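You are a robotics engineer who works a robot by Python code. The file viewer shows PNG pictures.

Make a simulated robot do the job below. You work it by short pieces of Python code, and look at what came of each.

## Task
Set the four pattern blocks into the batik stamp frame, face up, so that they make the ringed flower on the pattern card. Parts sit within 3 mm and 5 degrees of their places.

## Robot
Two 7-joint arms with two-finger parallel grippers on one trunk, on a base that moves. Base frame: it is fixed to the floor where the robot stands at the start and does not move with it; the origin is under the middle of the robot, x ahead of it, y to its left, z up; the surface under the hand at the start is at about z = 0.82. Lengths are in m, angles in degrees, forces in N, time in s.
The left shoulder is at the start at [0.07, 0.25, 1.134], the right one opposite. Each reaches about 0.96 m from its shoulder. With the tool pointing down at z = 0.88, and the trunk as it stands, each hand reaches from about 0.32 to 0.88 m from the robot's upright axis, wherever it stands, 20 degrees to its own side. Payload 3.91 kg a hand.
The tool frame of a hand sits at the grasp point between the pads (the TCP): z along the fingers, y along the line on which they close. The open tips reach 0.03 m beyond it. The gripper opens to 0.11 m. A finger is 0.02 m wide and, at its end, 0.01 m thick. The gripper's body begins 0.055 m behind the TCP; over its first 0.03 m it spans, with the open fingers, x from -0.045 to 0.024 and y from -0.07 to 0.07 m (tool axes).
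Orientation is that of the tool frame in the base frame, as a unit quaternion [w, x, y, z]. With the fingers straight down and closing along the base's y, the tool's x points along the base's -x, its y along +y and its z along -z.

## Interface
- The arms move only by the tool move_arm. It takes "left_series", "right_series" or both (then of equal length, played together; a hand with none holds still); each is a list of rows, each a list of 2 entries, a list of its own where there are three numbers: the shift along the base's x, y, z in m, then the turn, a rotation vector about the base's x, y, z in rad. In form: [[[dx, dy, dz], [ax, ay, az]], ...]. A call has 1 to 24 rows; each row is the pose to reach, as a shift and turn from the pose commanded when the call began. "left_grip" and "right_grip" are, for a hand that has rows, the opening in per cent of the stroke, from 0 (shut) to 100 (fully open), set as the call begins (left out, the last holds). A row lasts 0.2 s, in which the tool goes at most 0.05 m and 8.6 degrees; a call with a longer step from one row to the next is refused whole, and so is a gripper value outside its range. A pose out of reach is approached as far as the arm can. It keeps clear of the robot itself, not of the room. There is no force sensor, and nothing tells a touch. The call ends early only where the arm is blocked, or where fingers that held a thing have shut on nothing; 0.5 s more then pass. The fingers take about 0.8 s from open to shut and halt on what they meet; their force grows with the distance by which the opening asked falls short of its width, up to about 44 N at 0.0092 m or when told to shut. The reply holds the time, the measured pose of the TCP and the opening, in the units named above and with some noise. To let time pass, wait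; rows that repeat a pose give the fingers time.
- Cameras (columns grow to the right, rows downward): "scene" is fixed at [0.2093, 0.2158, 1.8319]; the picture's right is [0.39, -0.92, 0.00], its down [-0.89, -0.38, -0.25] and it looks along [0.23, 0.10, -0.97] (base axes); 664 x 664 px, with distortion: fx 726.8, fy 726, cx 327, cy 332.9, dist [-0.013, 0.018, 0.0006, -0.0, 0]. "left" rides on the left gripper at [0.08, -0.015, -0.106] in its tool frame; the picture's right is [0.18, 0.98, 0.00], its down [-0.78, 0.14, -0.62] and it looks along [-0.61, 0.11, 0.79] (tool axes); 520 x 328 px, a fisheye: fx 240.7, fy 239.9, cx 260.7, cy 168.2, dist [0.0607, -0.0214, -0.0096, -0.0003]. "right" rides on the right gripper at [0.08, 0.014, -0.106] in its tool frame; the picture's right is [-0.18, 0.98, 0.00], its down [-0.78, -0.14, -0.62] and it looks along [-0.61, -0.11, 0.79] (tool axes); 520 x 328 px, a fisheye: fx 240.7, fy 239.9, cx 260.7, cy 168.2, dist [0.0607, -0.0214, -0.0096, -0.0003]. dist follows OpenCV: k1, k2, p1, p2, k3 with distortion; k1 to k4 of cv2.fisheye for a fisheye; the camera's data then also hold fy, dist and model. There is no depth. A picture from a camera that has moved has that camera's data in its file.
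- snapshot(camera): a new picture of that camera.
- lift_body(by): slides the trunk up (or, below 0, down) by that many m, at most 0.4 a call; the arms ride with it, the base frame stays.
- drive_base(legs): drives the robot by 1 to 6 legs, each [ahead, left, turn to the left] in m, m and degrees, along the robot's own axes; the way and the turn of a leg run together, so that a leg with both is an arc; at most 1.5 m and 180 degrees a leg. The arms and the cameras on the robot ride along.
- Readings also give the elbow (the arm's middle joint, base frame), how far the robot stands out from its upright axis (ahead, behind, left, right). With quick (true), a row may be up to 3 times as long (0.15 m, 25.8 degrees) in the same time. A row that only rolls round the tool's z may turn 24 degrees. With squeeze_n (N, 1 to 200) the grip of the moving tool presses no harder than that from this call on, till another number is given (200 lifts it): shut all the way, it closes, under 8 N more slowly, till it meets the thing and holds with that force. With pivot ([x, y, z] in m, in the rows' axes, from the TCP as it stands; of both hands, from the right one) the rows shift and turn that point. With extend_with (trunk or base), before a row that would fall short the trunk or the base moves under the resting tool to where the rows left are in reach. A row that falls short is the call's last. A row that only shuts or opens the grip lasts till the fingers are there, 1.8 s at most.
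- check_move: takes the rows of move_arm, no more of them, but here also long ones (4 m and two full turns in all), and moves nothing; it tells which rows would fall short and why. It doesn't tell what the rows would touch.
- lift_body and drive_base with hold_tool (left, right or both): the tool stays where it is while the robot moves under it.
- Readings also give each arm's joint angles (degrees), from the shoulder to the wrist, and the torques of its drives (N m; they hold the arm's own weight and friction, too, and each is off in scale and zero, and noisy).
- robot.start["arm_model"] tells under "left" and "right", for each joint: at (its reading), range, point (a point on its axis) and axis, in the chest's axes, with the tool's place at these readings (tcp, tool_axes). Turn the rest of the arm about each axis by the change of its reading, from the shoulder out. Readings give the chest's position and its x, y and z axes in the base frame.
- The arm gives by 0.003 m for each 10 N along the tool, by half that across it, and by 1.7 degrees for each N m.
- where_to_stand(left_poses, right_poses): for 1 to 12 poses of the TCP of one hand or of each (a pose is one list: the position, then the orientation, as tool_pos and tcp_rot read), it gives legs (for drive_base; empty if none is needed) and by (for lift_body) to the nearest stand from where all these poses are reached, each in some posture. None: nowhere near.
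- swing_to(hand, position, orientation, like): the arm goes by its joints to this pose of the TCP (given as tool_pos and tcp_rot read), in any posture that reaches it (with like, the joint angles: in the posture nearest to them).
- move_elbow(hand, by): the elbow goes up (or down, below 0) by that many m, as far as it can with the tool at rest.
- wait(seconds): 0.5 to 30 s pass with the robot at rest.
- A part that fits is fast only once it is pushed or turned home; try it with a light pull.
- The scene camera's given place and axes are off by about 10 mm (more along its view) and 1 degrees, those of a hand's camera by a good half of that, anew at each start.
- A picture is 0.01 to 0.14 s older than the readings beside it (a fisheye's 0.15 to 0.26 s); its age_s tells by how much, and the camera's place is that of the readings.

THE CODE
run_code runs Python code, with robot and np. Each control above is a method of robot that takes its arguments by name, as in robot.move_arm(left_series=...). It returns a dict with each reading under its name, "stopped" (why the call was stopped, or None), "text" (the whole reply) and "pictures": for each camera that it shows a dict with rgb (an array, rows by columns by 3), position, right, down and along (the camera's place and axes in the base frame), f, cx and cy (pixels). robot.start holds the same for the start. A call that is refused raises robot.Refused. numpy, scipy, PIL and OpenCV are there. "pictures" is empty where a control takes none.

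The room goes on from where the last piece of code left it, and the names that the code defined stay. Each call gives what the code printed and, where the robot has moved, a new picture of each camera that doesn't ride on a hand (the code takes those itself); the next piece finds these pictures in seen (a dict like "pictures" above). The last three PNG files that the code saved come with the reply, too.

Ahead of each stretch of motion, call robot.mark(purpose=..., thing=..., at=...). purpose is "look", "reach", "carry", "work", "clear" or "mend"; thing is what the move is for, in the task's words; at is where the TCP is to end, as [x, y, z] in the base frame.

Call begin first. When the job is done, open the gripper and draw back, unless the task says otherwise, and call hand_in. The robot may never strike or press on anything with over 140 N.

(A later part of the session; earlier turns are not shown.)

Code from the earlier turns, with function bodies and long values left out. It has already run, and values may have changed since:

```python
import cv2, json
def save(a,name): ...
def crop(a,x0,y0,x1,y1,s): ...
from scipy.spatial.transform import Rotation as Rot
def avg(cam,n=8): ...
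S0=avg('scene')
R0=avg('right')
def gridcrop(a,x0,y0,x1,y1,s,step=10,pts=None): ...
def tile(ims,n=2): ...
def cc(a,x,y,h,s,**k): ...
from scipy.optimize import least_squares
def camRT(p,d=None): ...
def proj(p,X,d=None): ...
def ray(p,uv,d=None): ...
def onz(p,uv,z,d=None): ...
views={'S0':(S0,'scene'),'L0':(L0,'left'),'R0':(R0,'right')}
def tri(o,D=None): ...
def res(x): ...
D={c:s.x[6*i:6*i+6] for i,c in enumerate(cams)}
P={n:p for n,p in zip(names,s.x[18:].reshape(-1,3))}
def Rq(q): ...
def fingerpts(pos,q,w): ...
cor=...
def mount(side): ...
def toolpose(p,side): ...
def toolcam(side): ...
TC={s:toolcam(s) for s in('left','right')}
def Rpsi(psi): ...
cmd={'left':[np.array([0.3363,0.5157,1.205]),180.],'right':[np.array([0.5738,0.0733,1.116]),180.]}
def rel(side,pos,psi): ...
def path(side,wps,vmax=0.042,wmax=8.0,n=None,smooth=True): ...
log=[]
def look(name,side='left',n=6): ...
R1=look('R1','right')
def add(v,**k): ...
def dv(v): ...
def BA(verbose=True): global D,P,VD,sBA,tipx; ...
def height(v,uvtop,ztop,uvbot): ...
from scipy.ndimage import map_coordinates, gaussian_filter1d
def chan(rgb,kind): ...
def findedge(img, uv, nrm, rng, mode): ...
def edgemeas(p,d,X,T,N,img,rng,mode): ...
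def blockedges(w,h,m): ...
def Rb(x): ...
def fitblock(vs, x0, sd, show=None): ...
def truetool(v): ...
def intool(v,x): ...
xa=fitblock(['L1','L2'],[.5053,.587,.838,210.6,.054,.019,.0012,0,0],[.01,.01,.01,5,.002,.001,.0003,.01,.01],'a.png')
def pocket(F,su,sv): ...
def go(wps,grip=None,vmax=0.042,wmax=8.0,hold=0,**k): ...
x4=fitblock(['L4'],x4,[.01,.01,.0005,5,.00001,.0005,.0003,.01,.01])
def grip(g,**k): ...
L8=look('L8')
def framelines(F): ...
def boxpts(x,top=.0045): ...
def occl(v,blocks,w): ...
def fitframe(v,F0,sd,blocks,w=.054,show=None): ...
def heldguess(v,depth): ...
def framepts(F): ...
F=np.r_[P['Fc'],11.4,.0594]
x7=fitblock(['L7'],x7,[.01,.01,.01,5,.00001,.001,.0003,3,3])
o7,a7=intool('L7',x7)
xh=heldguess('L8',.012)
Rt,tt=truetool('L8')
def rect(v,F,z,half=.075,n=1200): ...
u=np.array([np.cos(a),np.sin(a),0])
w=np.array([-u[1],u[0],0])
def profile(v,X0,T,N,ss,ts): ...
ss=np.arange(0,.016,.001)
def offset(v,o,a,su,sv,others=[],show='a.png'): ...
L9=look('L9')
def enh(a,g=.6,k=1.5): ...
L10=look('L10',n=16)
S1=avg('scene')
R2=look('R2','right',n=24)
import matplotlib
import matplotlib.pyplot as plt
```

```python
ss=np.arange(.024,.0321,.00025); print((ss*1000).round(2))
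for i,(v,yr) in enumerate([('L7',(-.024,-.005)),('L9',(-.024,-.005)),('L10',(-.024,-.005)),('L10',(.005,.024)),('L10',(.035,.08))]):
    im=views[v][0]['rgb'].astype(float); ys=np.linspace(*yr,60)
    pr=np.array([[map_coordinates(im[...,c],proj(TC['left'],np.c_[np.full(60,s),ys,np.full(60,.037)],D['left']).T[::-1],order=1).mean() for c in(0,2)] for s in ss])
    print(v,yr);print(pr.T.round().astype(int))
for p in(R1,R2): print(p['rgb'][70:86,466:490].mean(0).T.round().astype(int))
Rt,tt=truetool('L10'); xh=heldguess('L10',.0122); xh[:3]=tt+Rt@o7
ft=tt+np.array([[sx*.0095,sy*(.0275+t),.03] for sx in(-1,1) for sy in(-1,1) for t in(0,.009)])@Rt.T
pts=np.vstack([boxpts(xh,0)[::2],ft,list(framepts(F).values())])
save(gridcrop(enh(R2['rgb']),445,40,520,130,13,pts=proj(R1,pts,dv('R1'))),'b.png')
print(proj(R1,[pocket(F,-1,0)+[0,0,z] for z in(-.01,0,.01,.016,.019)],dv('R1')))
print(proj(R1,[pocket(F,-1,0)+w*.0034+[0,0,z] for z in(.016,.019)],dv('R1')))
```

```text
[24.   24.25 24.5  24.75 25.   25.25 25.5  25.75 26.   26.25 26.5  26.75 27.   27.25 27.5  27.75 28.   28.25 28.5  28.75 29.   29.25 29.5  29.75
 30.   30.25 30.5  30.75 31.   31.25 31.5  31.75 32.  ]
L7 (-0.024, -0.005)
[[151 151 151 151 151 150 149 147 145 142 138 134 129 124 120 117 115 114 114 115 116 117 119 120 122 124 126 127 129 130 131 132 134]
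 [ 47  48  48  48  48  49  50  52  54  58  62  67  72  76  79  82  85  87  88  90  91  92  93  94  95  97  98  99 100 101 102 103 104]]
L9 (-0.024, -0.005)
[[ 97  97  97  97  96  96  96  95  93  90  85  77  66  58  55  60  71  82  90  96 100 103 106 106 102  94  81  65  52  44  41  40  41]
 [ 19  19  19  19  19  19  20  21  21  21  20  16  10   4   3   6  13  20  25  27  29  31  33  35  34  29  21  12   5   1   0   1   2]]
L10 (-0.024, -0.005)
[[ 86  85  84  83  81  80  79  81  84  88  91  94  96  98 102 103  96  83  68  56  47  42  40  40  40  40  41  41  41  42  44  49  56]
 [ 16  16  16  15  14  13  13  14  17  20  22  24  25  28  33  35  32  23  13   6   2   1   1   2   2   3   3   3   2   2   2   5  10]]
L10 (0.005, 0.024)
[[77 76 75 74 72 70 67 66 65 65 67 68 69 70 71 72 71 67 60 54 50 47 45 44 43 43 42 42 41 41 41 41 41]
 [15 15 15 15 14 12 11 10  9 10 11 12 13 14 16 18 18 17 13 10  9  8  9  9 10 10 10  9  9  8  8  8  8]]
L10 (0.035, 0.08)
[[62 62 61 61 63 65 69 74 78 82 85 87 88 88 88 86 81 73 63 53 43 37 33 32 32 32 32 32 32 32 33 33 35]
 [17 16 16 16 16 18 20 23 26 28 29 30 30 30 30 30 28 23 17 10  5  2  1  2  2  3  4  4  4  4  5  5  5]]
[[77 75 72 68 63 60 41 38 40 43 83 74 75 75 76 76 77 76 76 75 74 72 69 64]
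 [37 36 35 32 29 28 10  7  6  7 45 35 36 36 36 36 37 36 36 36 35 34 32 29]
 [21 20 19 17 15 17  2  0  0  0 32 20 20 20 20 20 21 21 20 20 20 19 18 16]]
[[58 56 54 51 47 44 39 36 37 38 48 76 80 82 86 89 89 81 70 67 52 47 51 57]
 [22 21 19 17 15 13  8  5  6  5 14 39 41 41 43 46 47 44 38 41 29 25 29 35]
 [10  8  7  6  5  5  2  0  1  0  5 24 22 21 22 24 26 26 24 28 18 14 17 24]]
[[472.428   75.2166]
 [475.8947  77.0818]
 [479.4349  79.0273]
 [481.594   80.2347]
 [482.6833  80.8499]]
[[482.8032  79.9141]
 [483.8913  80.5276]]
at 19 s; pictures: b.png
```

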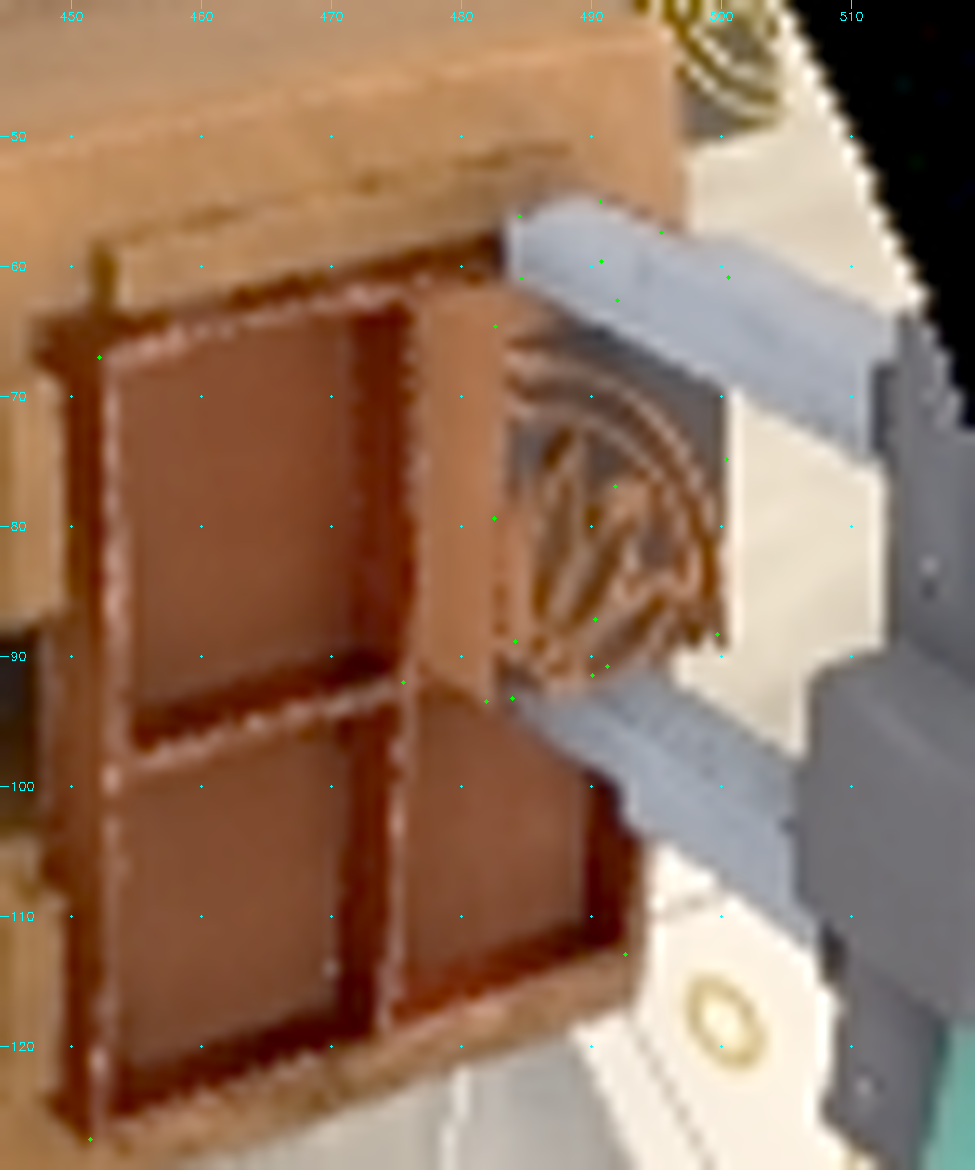

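```python
robot.mark(purpose='clear',thing='copper pattern block in the near-left pocket',at=(cmd['left'][0]+[0,0,.002]).tolist())
r=go([(cmd['left'][0]+[0,0,.002],101.25)],grip=60)
L11=look('L11'); d,da=offset('L11',o7,a7,-1,1)
R3=look('R3','right',n=16)
save(np.hstack([gridcrop(enh(R2['rgb']),440,35,520,135,9),gridcrop(enh(R3['rgb']),440,35,520,135,9)]),'c.png')
```

```text
1 rows; t 19.7 stopped: None | cmd [array([0.496 , 0.1324, 0.9304]), np.float64(101.25)] | meas [0.4958, 0.134, 0.9308] [-0.001, 0.635, 0.773, 0.0] 0.0661 [-64.8, 146.6, 58.1, 117.0, 101.9, -65.7, -3.7] [22.43, 2.75, 7.48, -0.43, -0.12, -0.23, 0.1] [0.3819, 0.4572, 1.2715]
L11 tool [0.4946 0.1328 0.9302] psi 101.15877853914678 z axis [-0.0013  0.0005 -1.    ]
frame L11 [ 0.5313  0.1074  0.8981 11.1272  0.0594] [(5, 0.28), (6, -0.09), (2, -0.01), (19, -0.08), (20, -0.09)]
pocket - block bottom [ 0.0015 -0.0013  0.0046] tool axes [-0.0016  0.0012 -0.0046] yaw -0.19
R3 tool [ 0.4669 -0.2735  1.1169] psi 180.03977558689073 z axis [-0.0031 -0.0012 -1.    ]
at 20 s; pictures: scene, a.png, c.png
```

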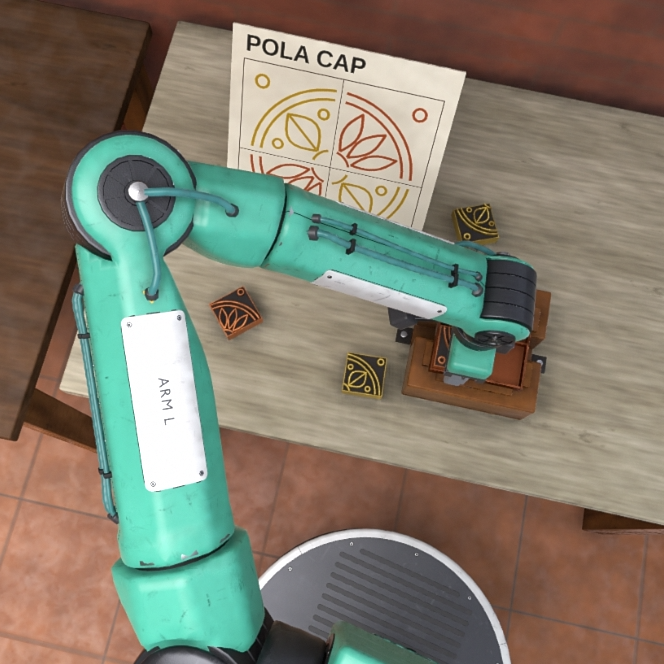

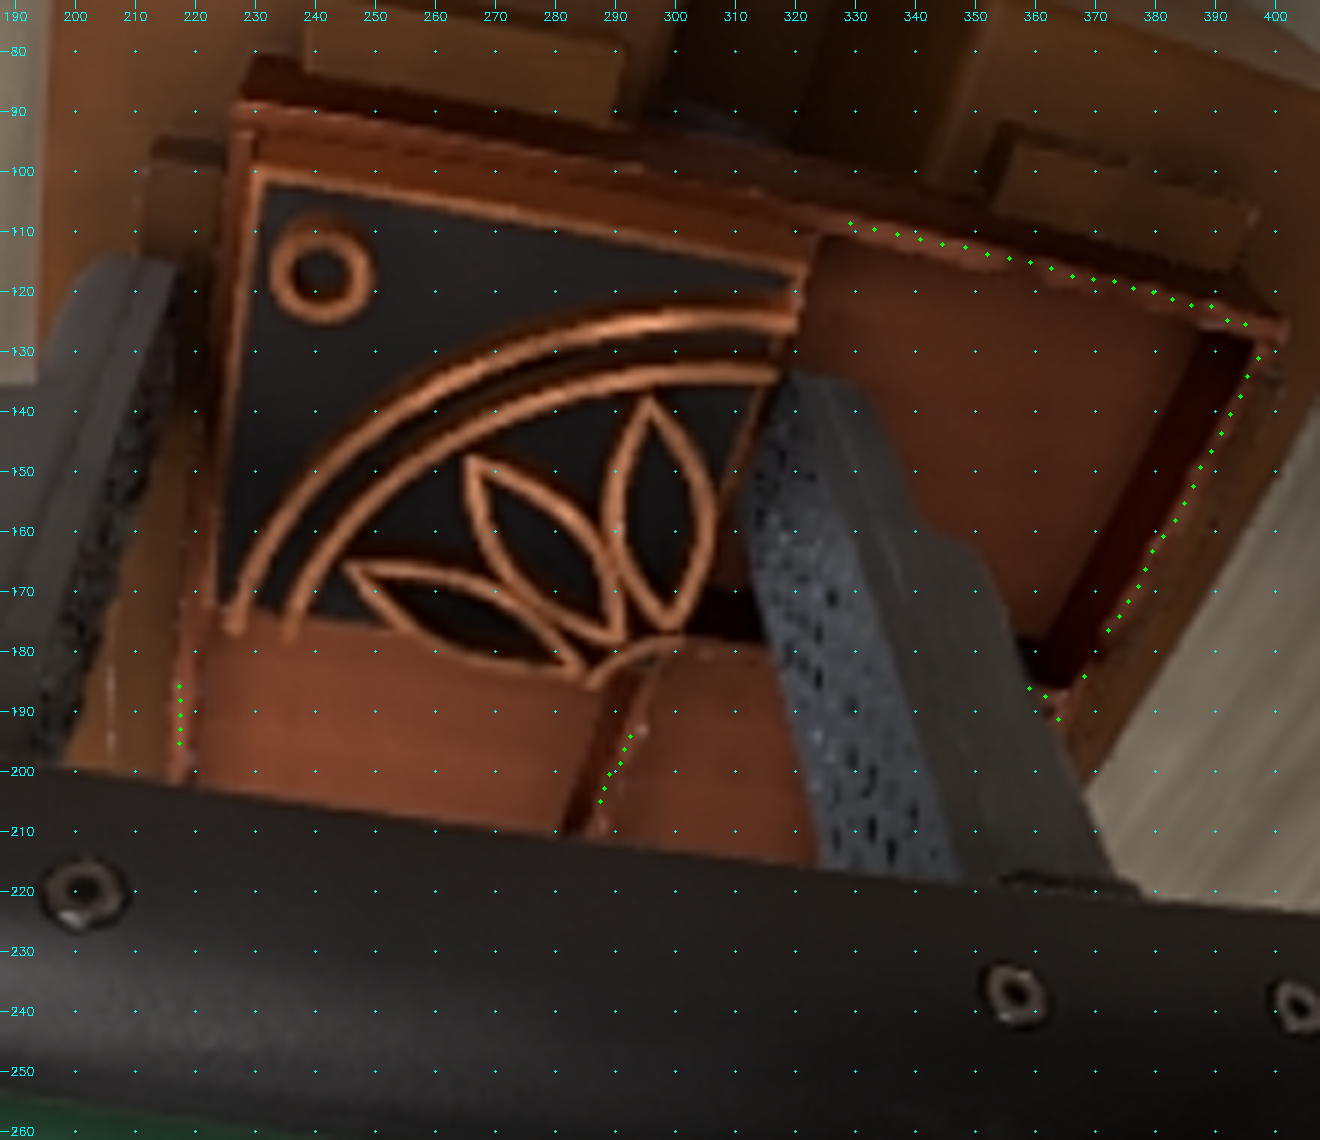

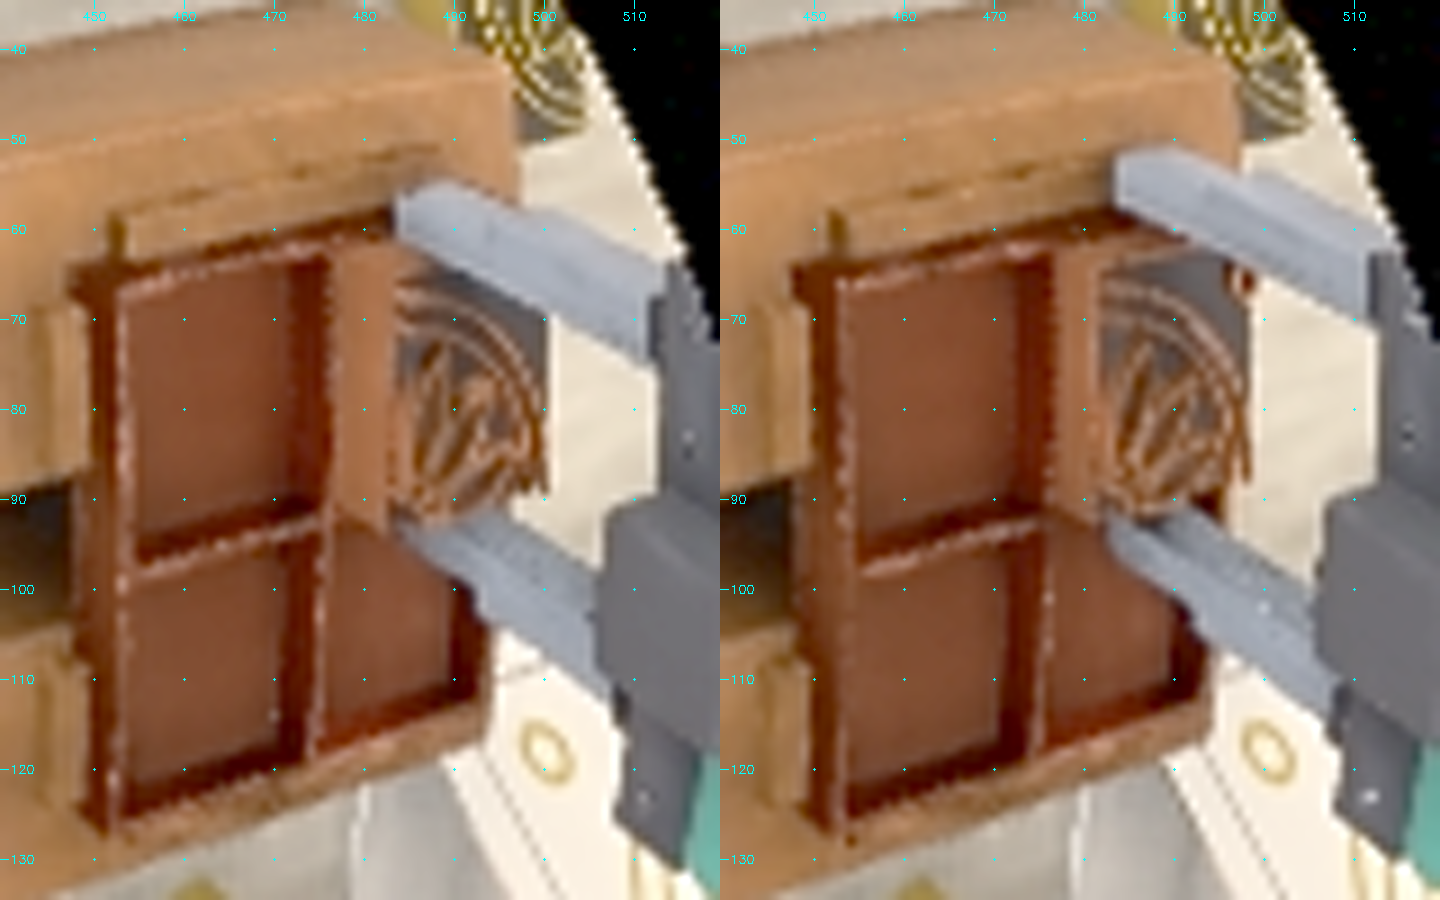

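```python
from scipy.ndimage import gaussian_filter
gs=np.linspace(-.026,.026,105); GX,GY=np.meshgrid(gs,gs,indexing='ij')
RH=.0042
def sampletop(v,x,img=None):
    X=np.c_[GX.ravel(),GY.ravel(),np.full(GX.size,RH)]@Rb(x).T+x[:3]
    if img is None: img=views[v][0]['rgb'][...,:2].astype(float).mean(2)
    return map_coordinates(img,proj(views[v][0],X,dv(v)).T[::-1],order=1,mode='nearest').reshape(GX.shape)
def nrmz(a,s):
    a=gaussian_filter(a,s); a=a-gaussian_filter(a,12); return a/np.sqrt(gaussian_filter(a*a,14)+30)
def fitpat(v,T,x0,tilt=True,zsd=1,verbose=True):
    x0=np.array(x0,float); x=x0.copy(); ii=[0,1,2,3,7,8] if tilt else [0,1,2,3]; sc=np.array([.001,.001,.001,1,1,1])[:len(ii)]
    img=views[v][0]['rgb'][...,:2].astype(float).mean(2); y=np.zeros(len(ii))
    for s in(4,2,1.2):
        Tn=nrmz(T,s)
        def f(y):
            xx=x0.copy(); xx[ii]+=(y-100)*sc; return np.r_[(nrmz(sampletop(v,xx,img),s)-Tn).ravel()/3,(xx[2]-x0[2])/zsd]
        so=least_squares(f,y+100,diff_step=5e-4,xtol=1e-6); y=so.x-100
    x[ii]+=y*sc
    if verbose: print('pattern',v,x[ii],'ncc',np.corrcoef(nrmz(sampletop(v,x,img),s).ravel(),Tn.ravel())[0,1].round(3))
    return x
Tcu=sampletop('L7',x7)
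p10=fitpat('L10',Tcu,heldguess('L10',.012));intool('L10',p10)
p11=fitpat('L11',Tcu,heldguess('L11',.007));intool('L11',p11)
F11=fitframe('L11',F,[.01,.01,.0007,5,.00001],[p11],w=.066)
print('block top - pocket',(p11[:3]-pocket(F11,-1,1))@np.array([u,w,[0,0,1]]).T)
pa1=fitpat('L1',Tcu,np.r_[xa[:2],.837,xa[3],.055,.019,.0012,0,0]);pa2=fitpat('L2',Tcu,pa1);pa3=fitpat('L3',Tcu,pa1);intool('L3',pa3);fitpat('L4',Tcu,x4);fitpat('L5',Tcu,x4)
save(cv2.resize(np.hstack([Tcu,sampletop('L11',p11)]).clip(0,255).astype(np.uint8),None,fx=5,fy=5),'a.png')
```

```text
pattern L10 [  0.4965   0.1318   0.9124 101.3313  -0.4707  -0.4612] ncc 0.897
in tool [-0.0007  0.0002  0.018 ] yaw 0.16 grip depth 0.012
pattern L11 [  0.4961   0.131    0.9084 101.3739  -0.0833   0.0983] ncc 0.894
in tool [-0.002   0.0011  0.0218] yaw 0.22 grip depth 0.0082
frame L11 [ 0.5312  0.1074  0.8983 11.3091  0.0594] [(7, 0.04), (6, -0.04), (2, 0.37), (18, -0.1), (20, -0.08)]
block top - pocket [-0.0002  0.0004  0.01  ]
pattern L1 [  0.506    0.5881   0.8367 210.3683   2.3372   0.0684] ncc 0.9
pattern L2 [  0.5058   0.588    0.8365 210.53     0.4963  -0.0271] ncc 0.943
pattern L3 [  0.5046   0.5887   0.8371 210.4942   0.1906  -0.1314] ncc 0.936
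in tool [-0.0022 -0.0001  0.0222] yaw -0.03 grip depth 0.0078
pattern L4 [  0.5008   0.5672   0.8363 204.3589   1.1036  -0.5401] ncc 0.916
pattern L5 [  0.5002   0.5676   0.837  204.3449   0.434   -0.2928] ncc 0.982
at 20 s; pictures: a.png
```

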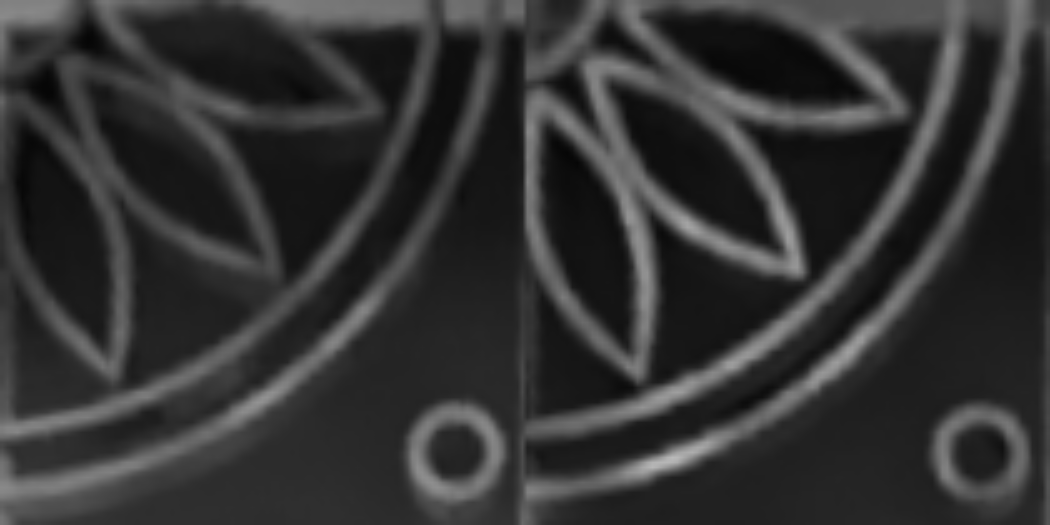

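```python
B0={}
for n,c in cor.items():
    X=onz(S0,c,0.837,D['scene']); e=np.roll(X,-1,0)-X
    B0[n]=np.r_[X.mean(0),np.mean(np.degrees(np.arctan2(e[:,1],e[:,0]))%90)]
    r_=P[n+'r']-X.mean(0)
    print(n,B0[n],np.linalg.norm(e,axis=1),np.hypot(*r_[:2]),np.degrees(np.arctan2(r_[1],r_[0])))
c=B0['C'];pk=pocket(F,1,1);c0=cmd['left'][0];dD=B0['D'];b=B0['B'];pn=pocket(F,-1,-1);pf=pocket(F,1,-1)
print(robot.check_move(left_series=[rel('left',*a) for a in [((*c0[:2],.965),101.3),((*c[:2],.95),105.5),((*c[:2],.856),105.5),((*c[:2],.97),110),((*pk[:2],.97),191.3),((*pk[:2],.93),191.3),((*pk[:2],.97),191.3),((*dD[:2],.95),215),((*dD[:2],.856),215),((*dD[:2],.97),215),((*pn[:2],.97),281.3),((*pn[:2],.93),281.3),((*pn[:2],.97),281.3),((*b[:2],.95),233.7),((*b[:2],.856),233.7),((*b[:2],.97),233.7),((*pf[:2],.97),191.3),((*pf[:2],.94),191.3)]])['text'])
```

```text
A [ 0.5063  0.5878  0.837  30.1864] [0.0555 0.0545 0.055  0.0541] 0.02734906063898745 -105.86353711399427
B [ 0.4433  0.4325  0.837  53.6001] [0.0554 0.0542 0.0542 0.0543] 0.02780252137625106 9.611097629222087
C [ 0.4337  0.2322  0.837  15.4408] [0.0559 0.0545 0.0551 0.0545] 0.02780403100117942 -30.361727788108222
D [ 0.7071  0.1698  0.837  35.0315] [0.0557 0.0549 0.0557 0.0545] 0.027347313978788763 169.12812665189676
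left hand would fall short: row 6, 8, 9, 10, 11, 12, 13, 17, 18 (row 6: joint 1, 2 at its end (1 is at the shoulder); short by 0.021 m and 0.0 degrees; another posture of the arm reaches the last pose; with extend_with the robot looks for a place from which the rows are in reach)
at 20 s; pictures: scene
```

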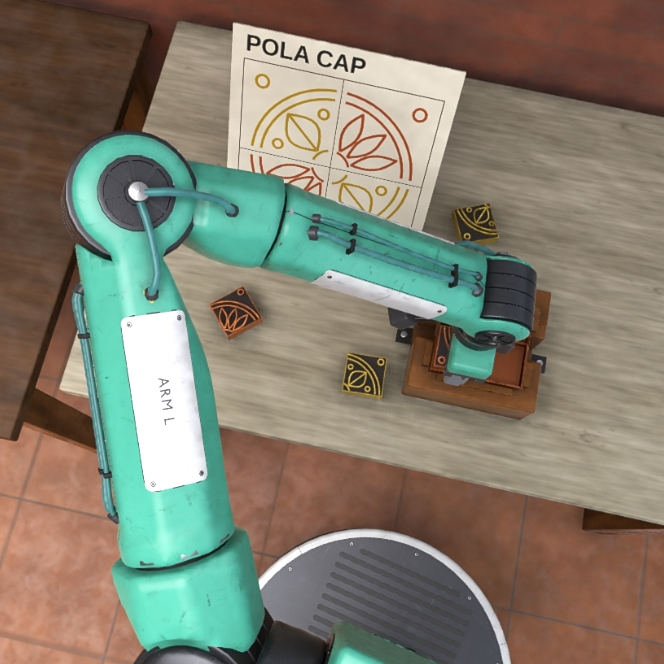

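```python
am=robot.start['arm_model']['left']; rng_=np.array(am['range'])
def fk(q):
    R_=np.eye(3);t=np.zeros(3);pts=[]
    for i in range(7):
        p=np.array(am['point'][i]);a=np.array(am['axis'][i]);a=a/np.linalg.norm(a);pts.append(R_@p+t)
        Ri=Rot.from_rotvec(a*np.radians(q[i]-am['at'][i])).as_matrix(); t=t+R_@(p-Ri@p);R_=R_@Ri
    return R_@np.array(am['tcp'])+t,R_@np.array(am['tool_axes']).T,np.array(pts)
def ik(pos,psi,turn,q0,sh=(0,0,0)):
    Rc=Rot.from_euler('z',turn,degrees=True).as_matrix(); ch=np.array([.004,.0005,1.1336])+sh
    p=Rc.T@(np.array(pos)-ch); Rg=Rc.T@Rpsi(psi)
    def f(q):
        a,b,_=fk(q); m=np.minimum(q-rng_[:,0],rng_[:,1]-q)
        return np.r_[(a-p)*1000,Rot.from_matrix(b@Rg.T).as_rotvec()*300,np.exp(-m/8),(q-q0)*.001]
    s=least_squares(f,np.clip(q0,rng_[:,0]+.5,rng_[:,1]-.5),bounds=(rng_[:,0],rng_[:,1]))
    return s.x,np.linalg.norm(s.fun[:6]),Rc@fk(s.x)[2][3]+ch
q0=np.array(log[-1]['left_joint angles'])
for turn in(-15,-20,-25):
    print(turn);q=q0
    for pos,psi in[((*pk[:2],.93),191.3),((*dD[:2],.95),110),((*dD[:2],.856),35),((*pn[:2],.93),101.3),((*b[:2],.856),143.7),((*pf[:2],.94),101.3)]:
        q,e,el=ik(pos,psi,turn,q);print('  ',q.round(0),round(e,1),el)
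print('plant leaf',tri({'R0':(35,228),'R1':(28,131)},D))
```

```text
-15
   [-51. 133.  37. 118. 105. -60.  81.] 0.0 [0.4257 0.4403 1.2992]
   [-57. 139.  39.  89. 117. -65. -24.] 0.0 [0.4571 0.3992 1.2891]
   [ -64.  144.   31.   88.  119.  -52. -100.] 0.0 [0.4826 0.3662 1.2659]
   [-57. 139.  47. 123. 102. -61.   5.] 0.0 [0.4561 0.3951 1.2957]
   [-47.  63.  45. 126.  72. -97.  -6.] 0.0 [0.116  0.602  1.0074]
   [ 85.  51. -85. 113.  88. -92.  -1.] 0.0 [0.4674 0.4414 1.115 ]
-20
   [-45. 126.  31. 122. 103. -61.  83.] 0.0 [0.433  0.4454 1.2957]
   [-52. 132.  33.  93. 116. -64. -23.] 0.0 [0.4641 0.403  1.2947]
   [-59. 138.  25.  92. 119. -50. -99.] 0.0 [0.4926 0.3647 1.2769]
   [-52. 134.  41. 126. 101. -60.   7.] 0.0 [0.4663 0.3937 1.3009]
   [ -51.   54.   53.  128.   70. -101.  -10.] 0.0 [0.1087 0.5789 0.9833]
   [ 83.  58. -82. 117.  88. -93.   0.] 0.0 [0.4763 0.4435 1.11  ]
-25
   [-38. 118.  25. 125.  99. -64.  84.] 0.0 [0.4379 0.4573 1.2772]
   [-45. 125.  27.  97. 113. -65. -21.] 0.0 [0.4695 0.411  1.2907]
   [-53. 132.  19.  96. 116. -49. -98.] 0.0 [0.5004 0.3673 1.2817]
   [-46. 128.  34. 130.  99. -60.   9.] 0.0 [0.4752 0.3953 1.3   ]
   [ 24. 125. -72. 128.  95. -38.  -5.] 0.0 [0.2364 0.537  1.3351]
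   [-45. 127.  32. 121. 104. -62.  -2.] 0.0 [0.4718 0.399  1.3019]
plant leaf [0.4198 0.0582 1.3221]
at 20 s; pictures: none, as the robot has not moved
```

```python
print('leaf',tri({'R0':(35,228),'R1':(90,244)},D),tri({'R0':(17,208),'R1':(39,215)},D))
print(ray(R1,[(28,131),(27,45),(90,148),(5,170)],D['right']))
print(onz(R1,[(27,45),(90,148)],0,D['right']),onz(R0,[(53,143)],0,D['right']),onz(R1,[(160,81)],.82,D['right']))
save(np.vstack([crop(enh(R0['rgb']),0,0,260,328,2),crop(enh(R3['rgb']),0,0,260,328,2)]),'a.png')
```

```text
leaf [ 1.0085 -1.1089  0.7592] [ 1.2719 -2.4027  0.263 ]
(array([ 0.3877, -0.258 ,  1.2341]), array([[ 0.0978, -0.8368, -0.5387],
       [-0.1786, -0.7589, -0.6263],
       [ 0.2779, -0.7019, -0.6558],
       [ 0.1537, -0.9025, -0.4023]]))
[[ 0.0357 -1.7535  0.    ]
 [ 0.9106 -1.5789  0.    ]] [[ 0.8937 -1.5953  0.    ]] [[ 0.4649 -0.46    0.82  ]]
at 20 s; pictures: a.png
```

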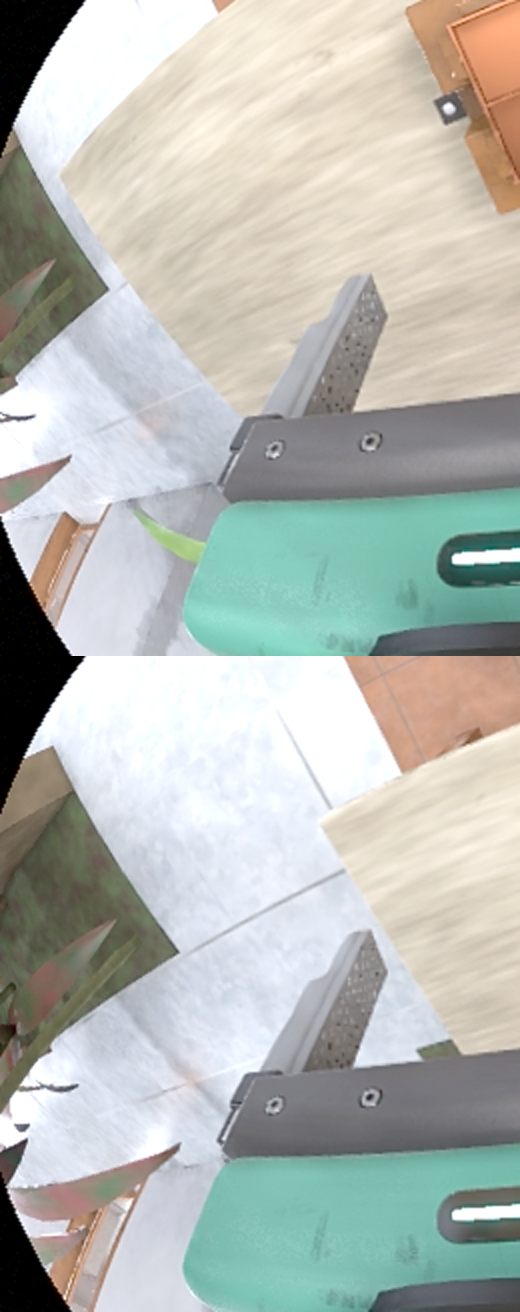

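```python
robot.mark(purpose='reach',thing='brass pattern block (near)',at=[c[0],c[1],.856])
r=go([((c0[0]-.001,c0[1]+.003,.96),101.5),((c[0]+.006,c[1]-.009,.94),105.2),((c[0],c[1],.89),105.4),((c[0],c[1],.8558),105.4)],grip=70,vmax=.034)
L12=look('L12')
x12=fitblock(['L12'],[c[0],c[1],.837,105.4,.055,.019,.0012,0,0],[.01,.01,.002,5,.00001,.0003,.0001,.3,.3],'a.png');intool('L12',x12)
save(gridcrop(enh(L12['rgb']),130,40,450,260,4,step=20),'b.png')
```

```text
9 rows; t 22.1 stopped: None | cmd [array([0.4337, 0.2322, 0.8558]), np.float64(105.4)] | meas [0.4334, 0.233, 0.8557] [-0.001, 0.606, 0.796, -0.001] 0.0769 [-61.7, 135.3, 40.1, 128.6, 88.2, -55.4, 1.1] [19.03, 4.33, 5.86, 1.75, -0.05, -0.27, 0.06] [0.3353, 0.522, 1.2604]
L12 tool [0.4334 0.2332 0.8552] psi 105.52641448890283 z axis [-0.0012 -0.0001 -1.    ]
block ['L12'] [  0.433    0.2316   0.837  105.1492   0.055    0.019    0.0011  -0.421   -0.0302] med 0.18 115
in tool [-0.0014 -0.0008  0.0181] yaw -0.38 grip depth 0.0119
at 22 s; pictures: scene, a.png, b.png
```

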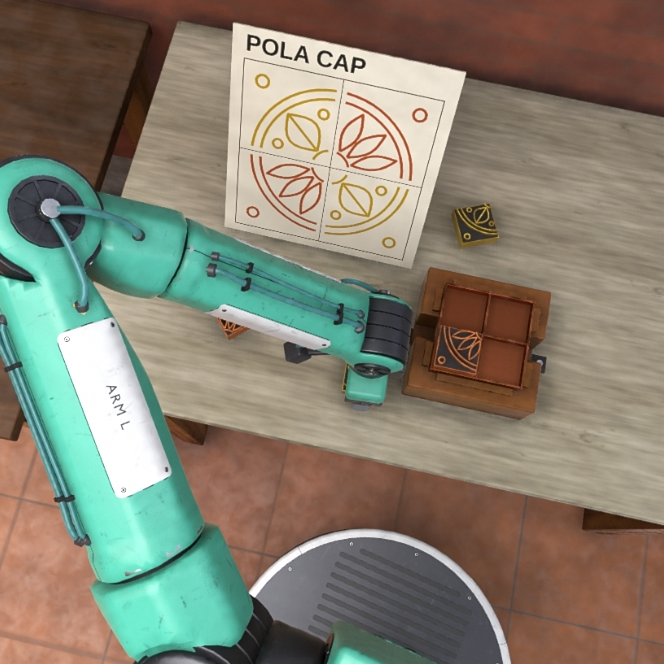

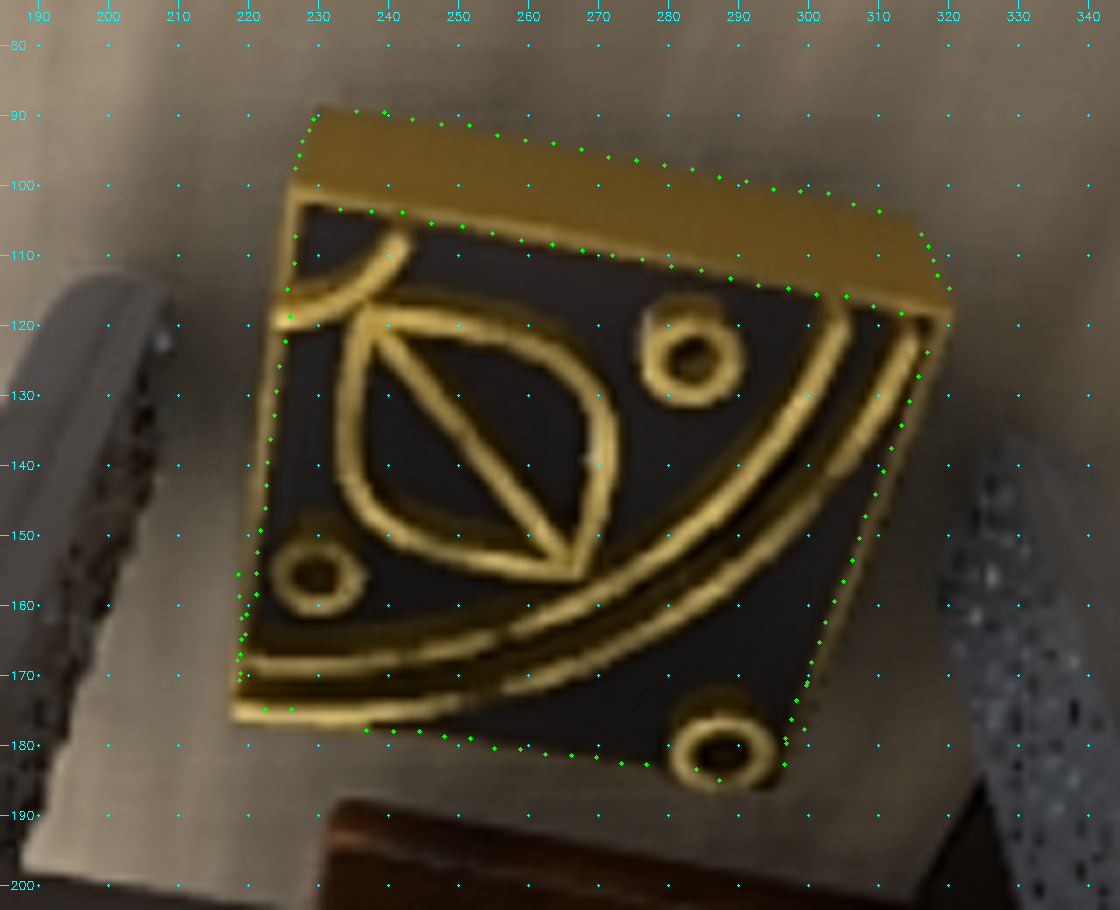

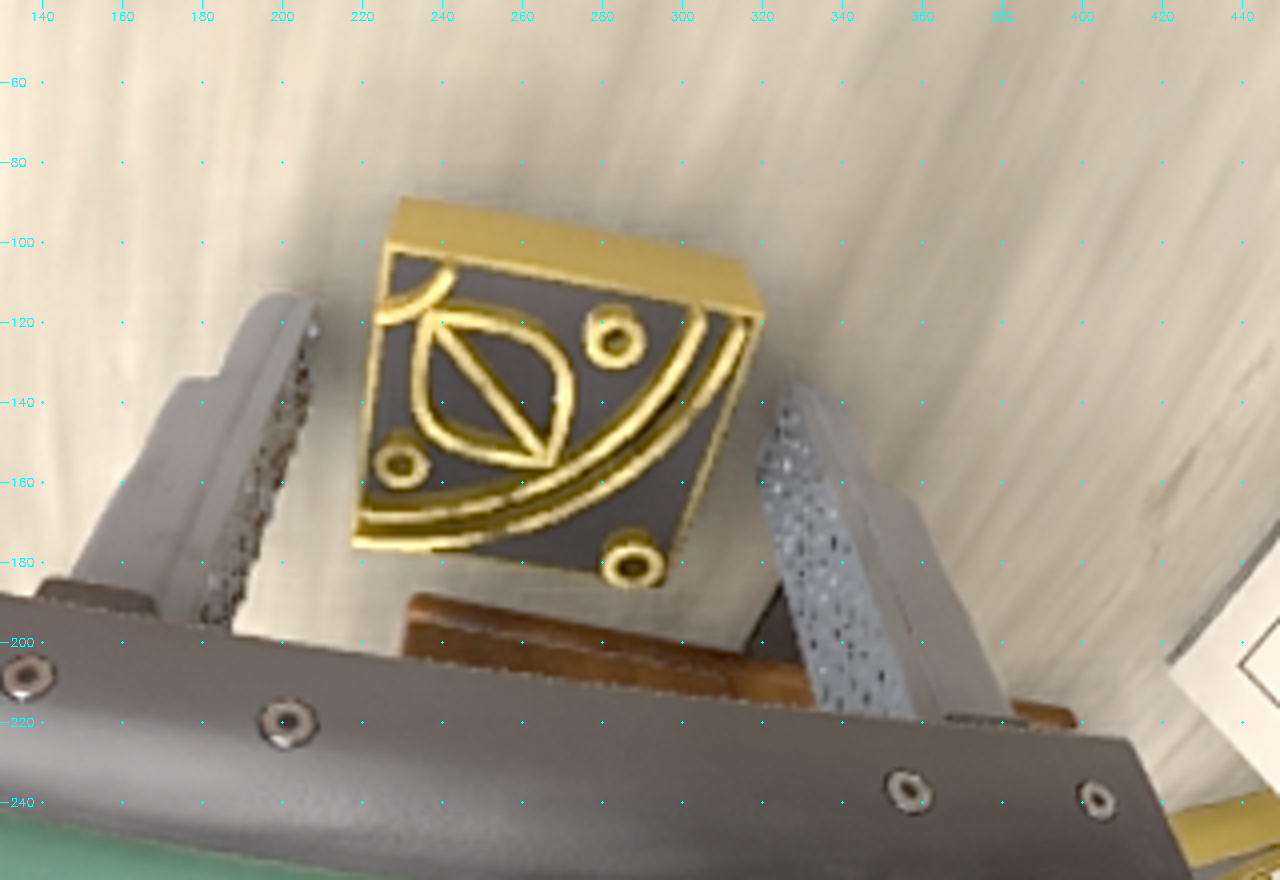

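```python
grip(0)
L13=look('L13')
x13=fitblock(['L13'],x12,[.01,.01,.002,5,.00001,.0003,.0001,.3,.3]);o13,a13=intool('L13',x13)
Tbr=sampletop('L13',x13)
wps=[((c[0]+.002,c[1]+.002,.90),112),((c[0]+.03,c[1]-.012,.97),140),((pk[0],pk[1],.975),191.3)]
txt=robot.check_move(left_series=path('left',wps,vmax=.026,wmax=7)[0])['text'];print(txt)
if 'every row' in txt:
    robot.mark(purpose='carry',thing='brass pattern block to the far-left pocket of the stamp frame',at=[pk[0],pk[1],.931])
    r=go(wps,vmax=.026,wmax=7)
    L14=look('L14')
    save(gridcrop(enh(L14['rgb']),0,0,520,328,2,step=50),'b.png')
    p14=fitpat('L14',Tbr,heldguess('L14',.012));o14,a14=intool('L14',p14)
    xA=p11.copy();xA[:3]=pocket(F,-1,1)+[0,0,.0105]
    d,da=offset('L14',o14,a14,1,1,[xA])
```

```text
grip t 23.2 None 0.0541 [0.4338, 0.2329, 0.8559] [18.2, 5.24, 5.3, 1.58, -0.17, -0.26, 0.16]
L13 tool [0.4342 0.2321 0.8562] psi 105.30752932018513 z axis [ 0.      0.0003 -1.    ]
block ['L13'] [  0.4352   0.2305   0.8369 104.9587   0.055    0.019    0.0011  -0.5923   0.0036] med 0.26 121
in tool [-0.0018  0.0005  0.0192] yaw -0.35 grip depth 0.0108
every row is in reach
15 rows; t 26.7 stopped: None | cmd [array([0.5559, 0.1432, 0.975 ]), np.float64(191.3)] | meas [0.5554, 0.1434, 0.9751] [0.001, -0.098, 0.995, -0.002] 0.0541 [-64.0, 146.3, 61.6, 106.7, 107.4, -71.5, 76.2] [23.31, 2.79, 8.51, -1.63, -0.07, -0.08, 0.08] [0.3771, 0.4565, 1.2801]
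L14 tool [0.5546 0.1437 0.975 ] psi 191.32416370318808 z axis [ 0.0034 -0.0052 -1.    ]
pattern L14 [   0.5564    0.1445    0.9556 -169.1708   -0.5638    0.376 ] ncc 0.924
in tool [-0.0019  0.0005  0.0194] yaw -0.49 grip depth 0.0106
frame L14 [ 0.533   0.109   0.8976 11.4268  0.0594] [(36, 0.01), (20, 0.23), (5, -0.24), (10, -0.32), (4, 0.16)]
pocket - block bottom [-0.0002 -0.0004 -0.039 ] tool axes [ 0.0004 -0.0001  0.039 ] yaw 0.6
at 27 s; pictures: scene, b.png, a.png
```

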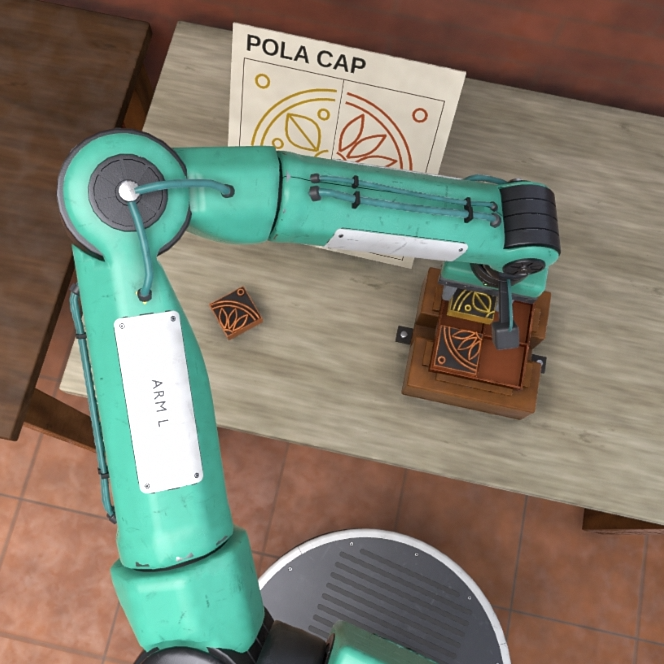

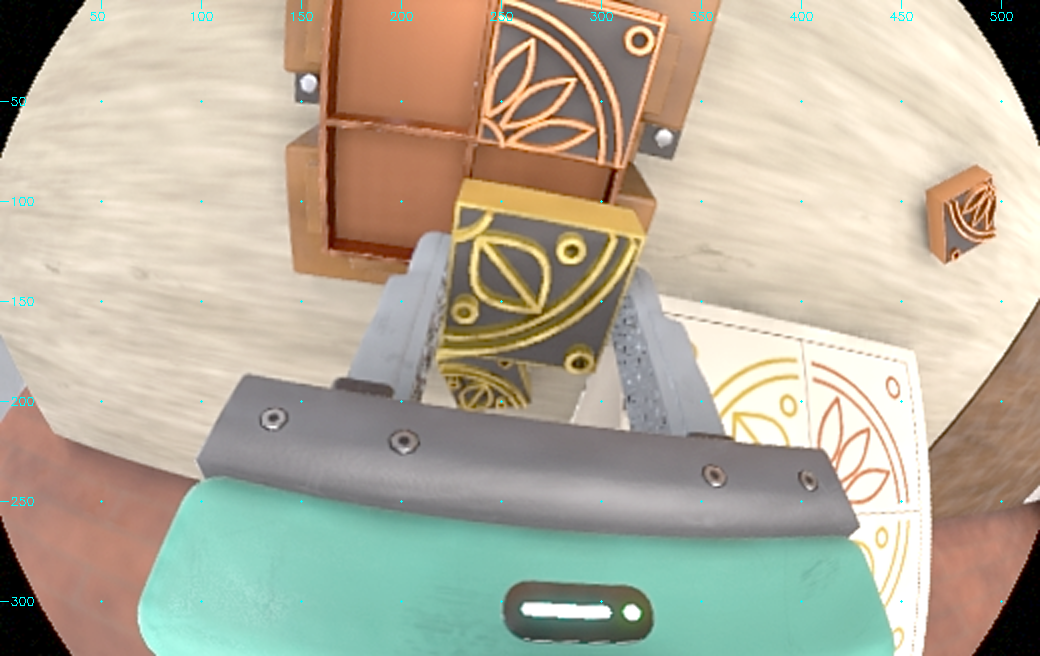

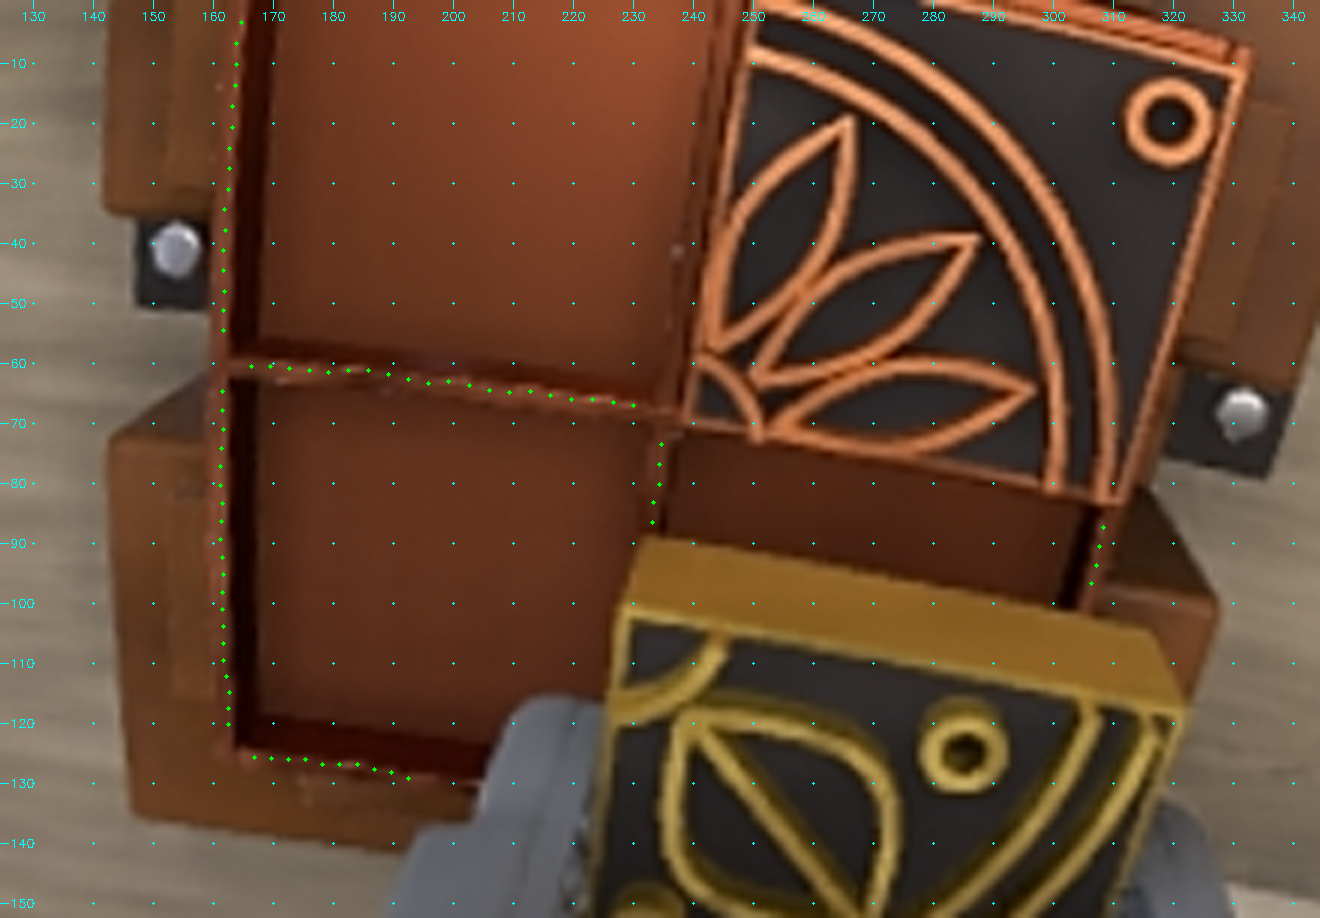

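```python
r=robot.drive_base(legs=[[0,0,-21]],hold_tool='left');log.append(r)
print(r['text'])
L15=look('L15')
Rt,tt=truetool('L15');cmd['left']=[(tt+np.array(r['left_tool_pos']))/2,np.degrees(np.arctan2(Rt[1,0],Rt[0,0]))%360]
save(gridcrop(L15['rgb'],120,0,520,230,3,step=50,pts=proj(L15,[P[k] for k in P],D['left'])),'b.png')
p15=fitpat('L15',Tbr,heldguess('L15',.012));o15,a15=intool('L15',p15)
d,da=offset('L15',o15,a15,1,1,[xA])
```

```text
time_s: 30.3
left_tool_pos: [0.5553, 0.1451, 0.9758]
left_tcp_rot: [0.0, -0.096, 0.995, -0.001]
left_grip_width: 0.0541
left_joint angles: [-52.7, 114.7, 51.6, 123.1, 100.3, -78.9, 83.8]
left_joint torques: [16.11, 10.15, 8.19, -0.2, -0.06, -0.19, 0.12]
left_elbow: [0.4234, 0.4872, 1.2328]
right_tool_pos: [0.339, -0.4205, 1.1166]
right_tcp_rot: [-0.001, 0.181, 0.984, -0.001]
right_grip_width: 0.1099
right_joint angles: [106.2, 58.2, -80.6, 118.1, -71.1, 106.0, -116.7]
right_joint torques: [16.66, -4.07, 6.06, -4.1, -0.04, -0.06, 0.15]
right_elbow: [0.059, -0.646, 1.2015]
trunk travel left (down, up): [-0.569, 0.371]
robot x, y, heading: [-0.0013, 0.0036, -20.7]
stands out: [0.521, 0.29, 0.69, 0.654]
chest position: [0.0031, -0.0024, 1.1342]
chest axes: [[0.9341, -0.3571, -0.0032], [0.3571, 0.9341, -0.0003], [0.0031, -0.0009, 1.0]]
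L15 tool [0.5548 0.1451 0.9742] psi 191.121721786682 z axis [ 0.0003  0.0001 -1.    ]
pattern L15 [   0.5566    0.146     0.9548 -169.4173   -0.6862    0.0648] ncc 0.929
in tool [-0.0019  0.0005  0.0194] yaw -0.54 grip depth 0.0106
frame L15 [ 0.5326  0.11    0.8973 11.0661  0.0594] [(35, -0.01), (20, 0.11), (3, -0.02), (10, -0.3), (5, 0.07)]
pocket - block bottom [-0.0006 -0.0011 -0.0385] tool axes [ 0.0008 -0.001   0.0385] yaw 0.48
at 30 s; pictures: scene, b.png, a.png
```

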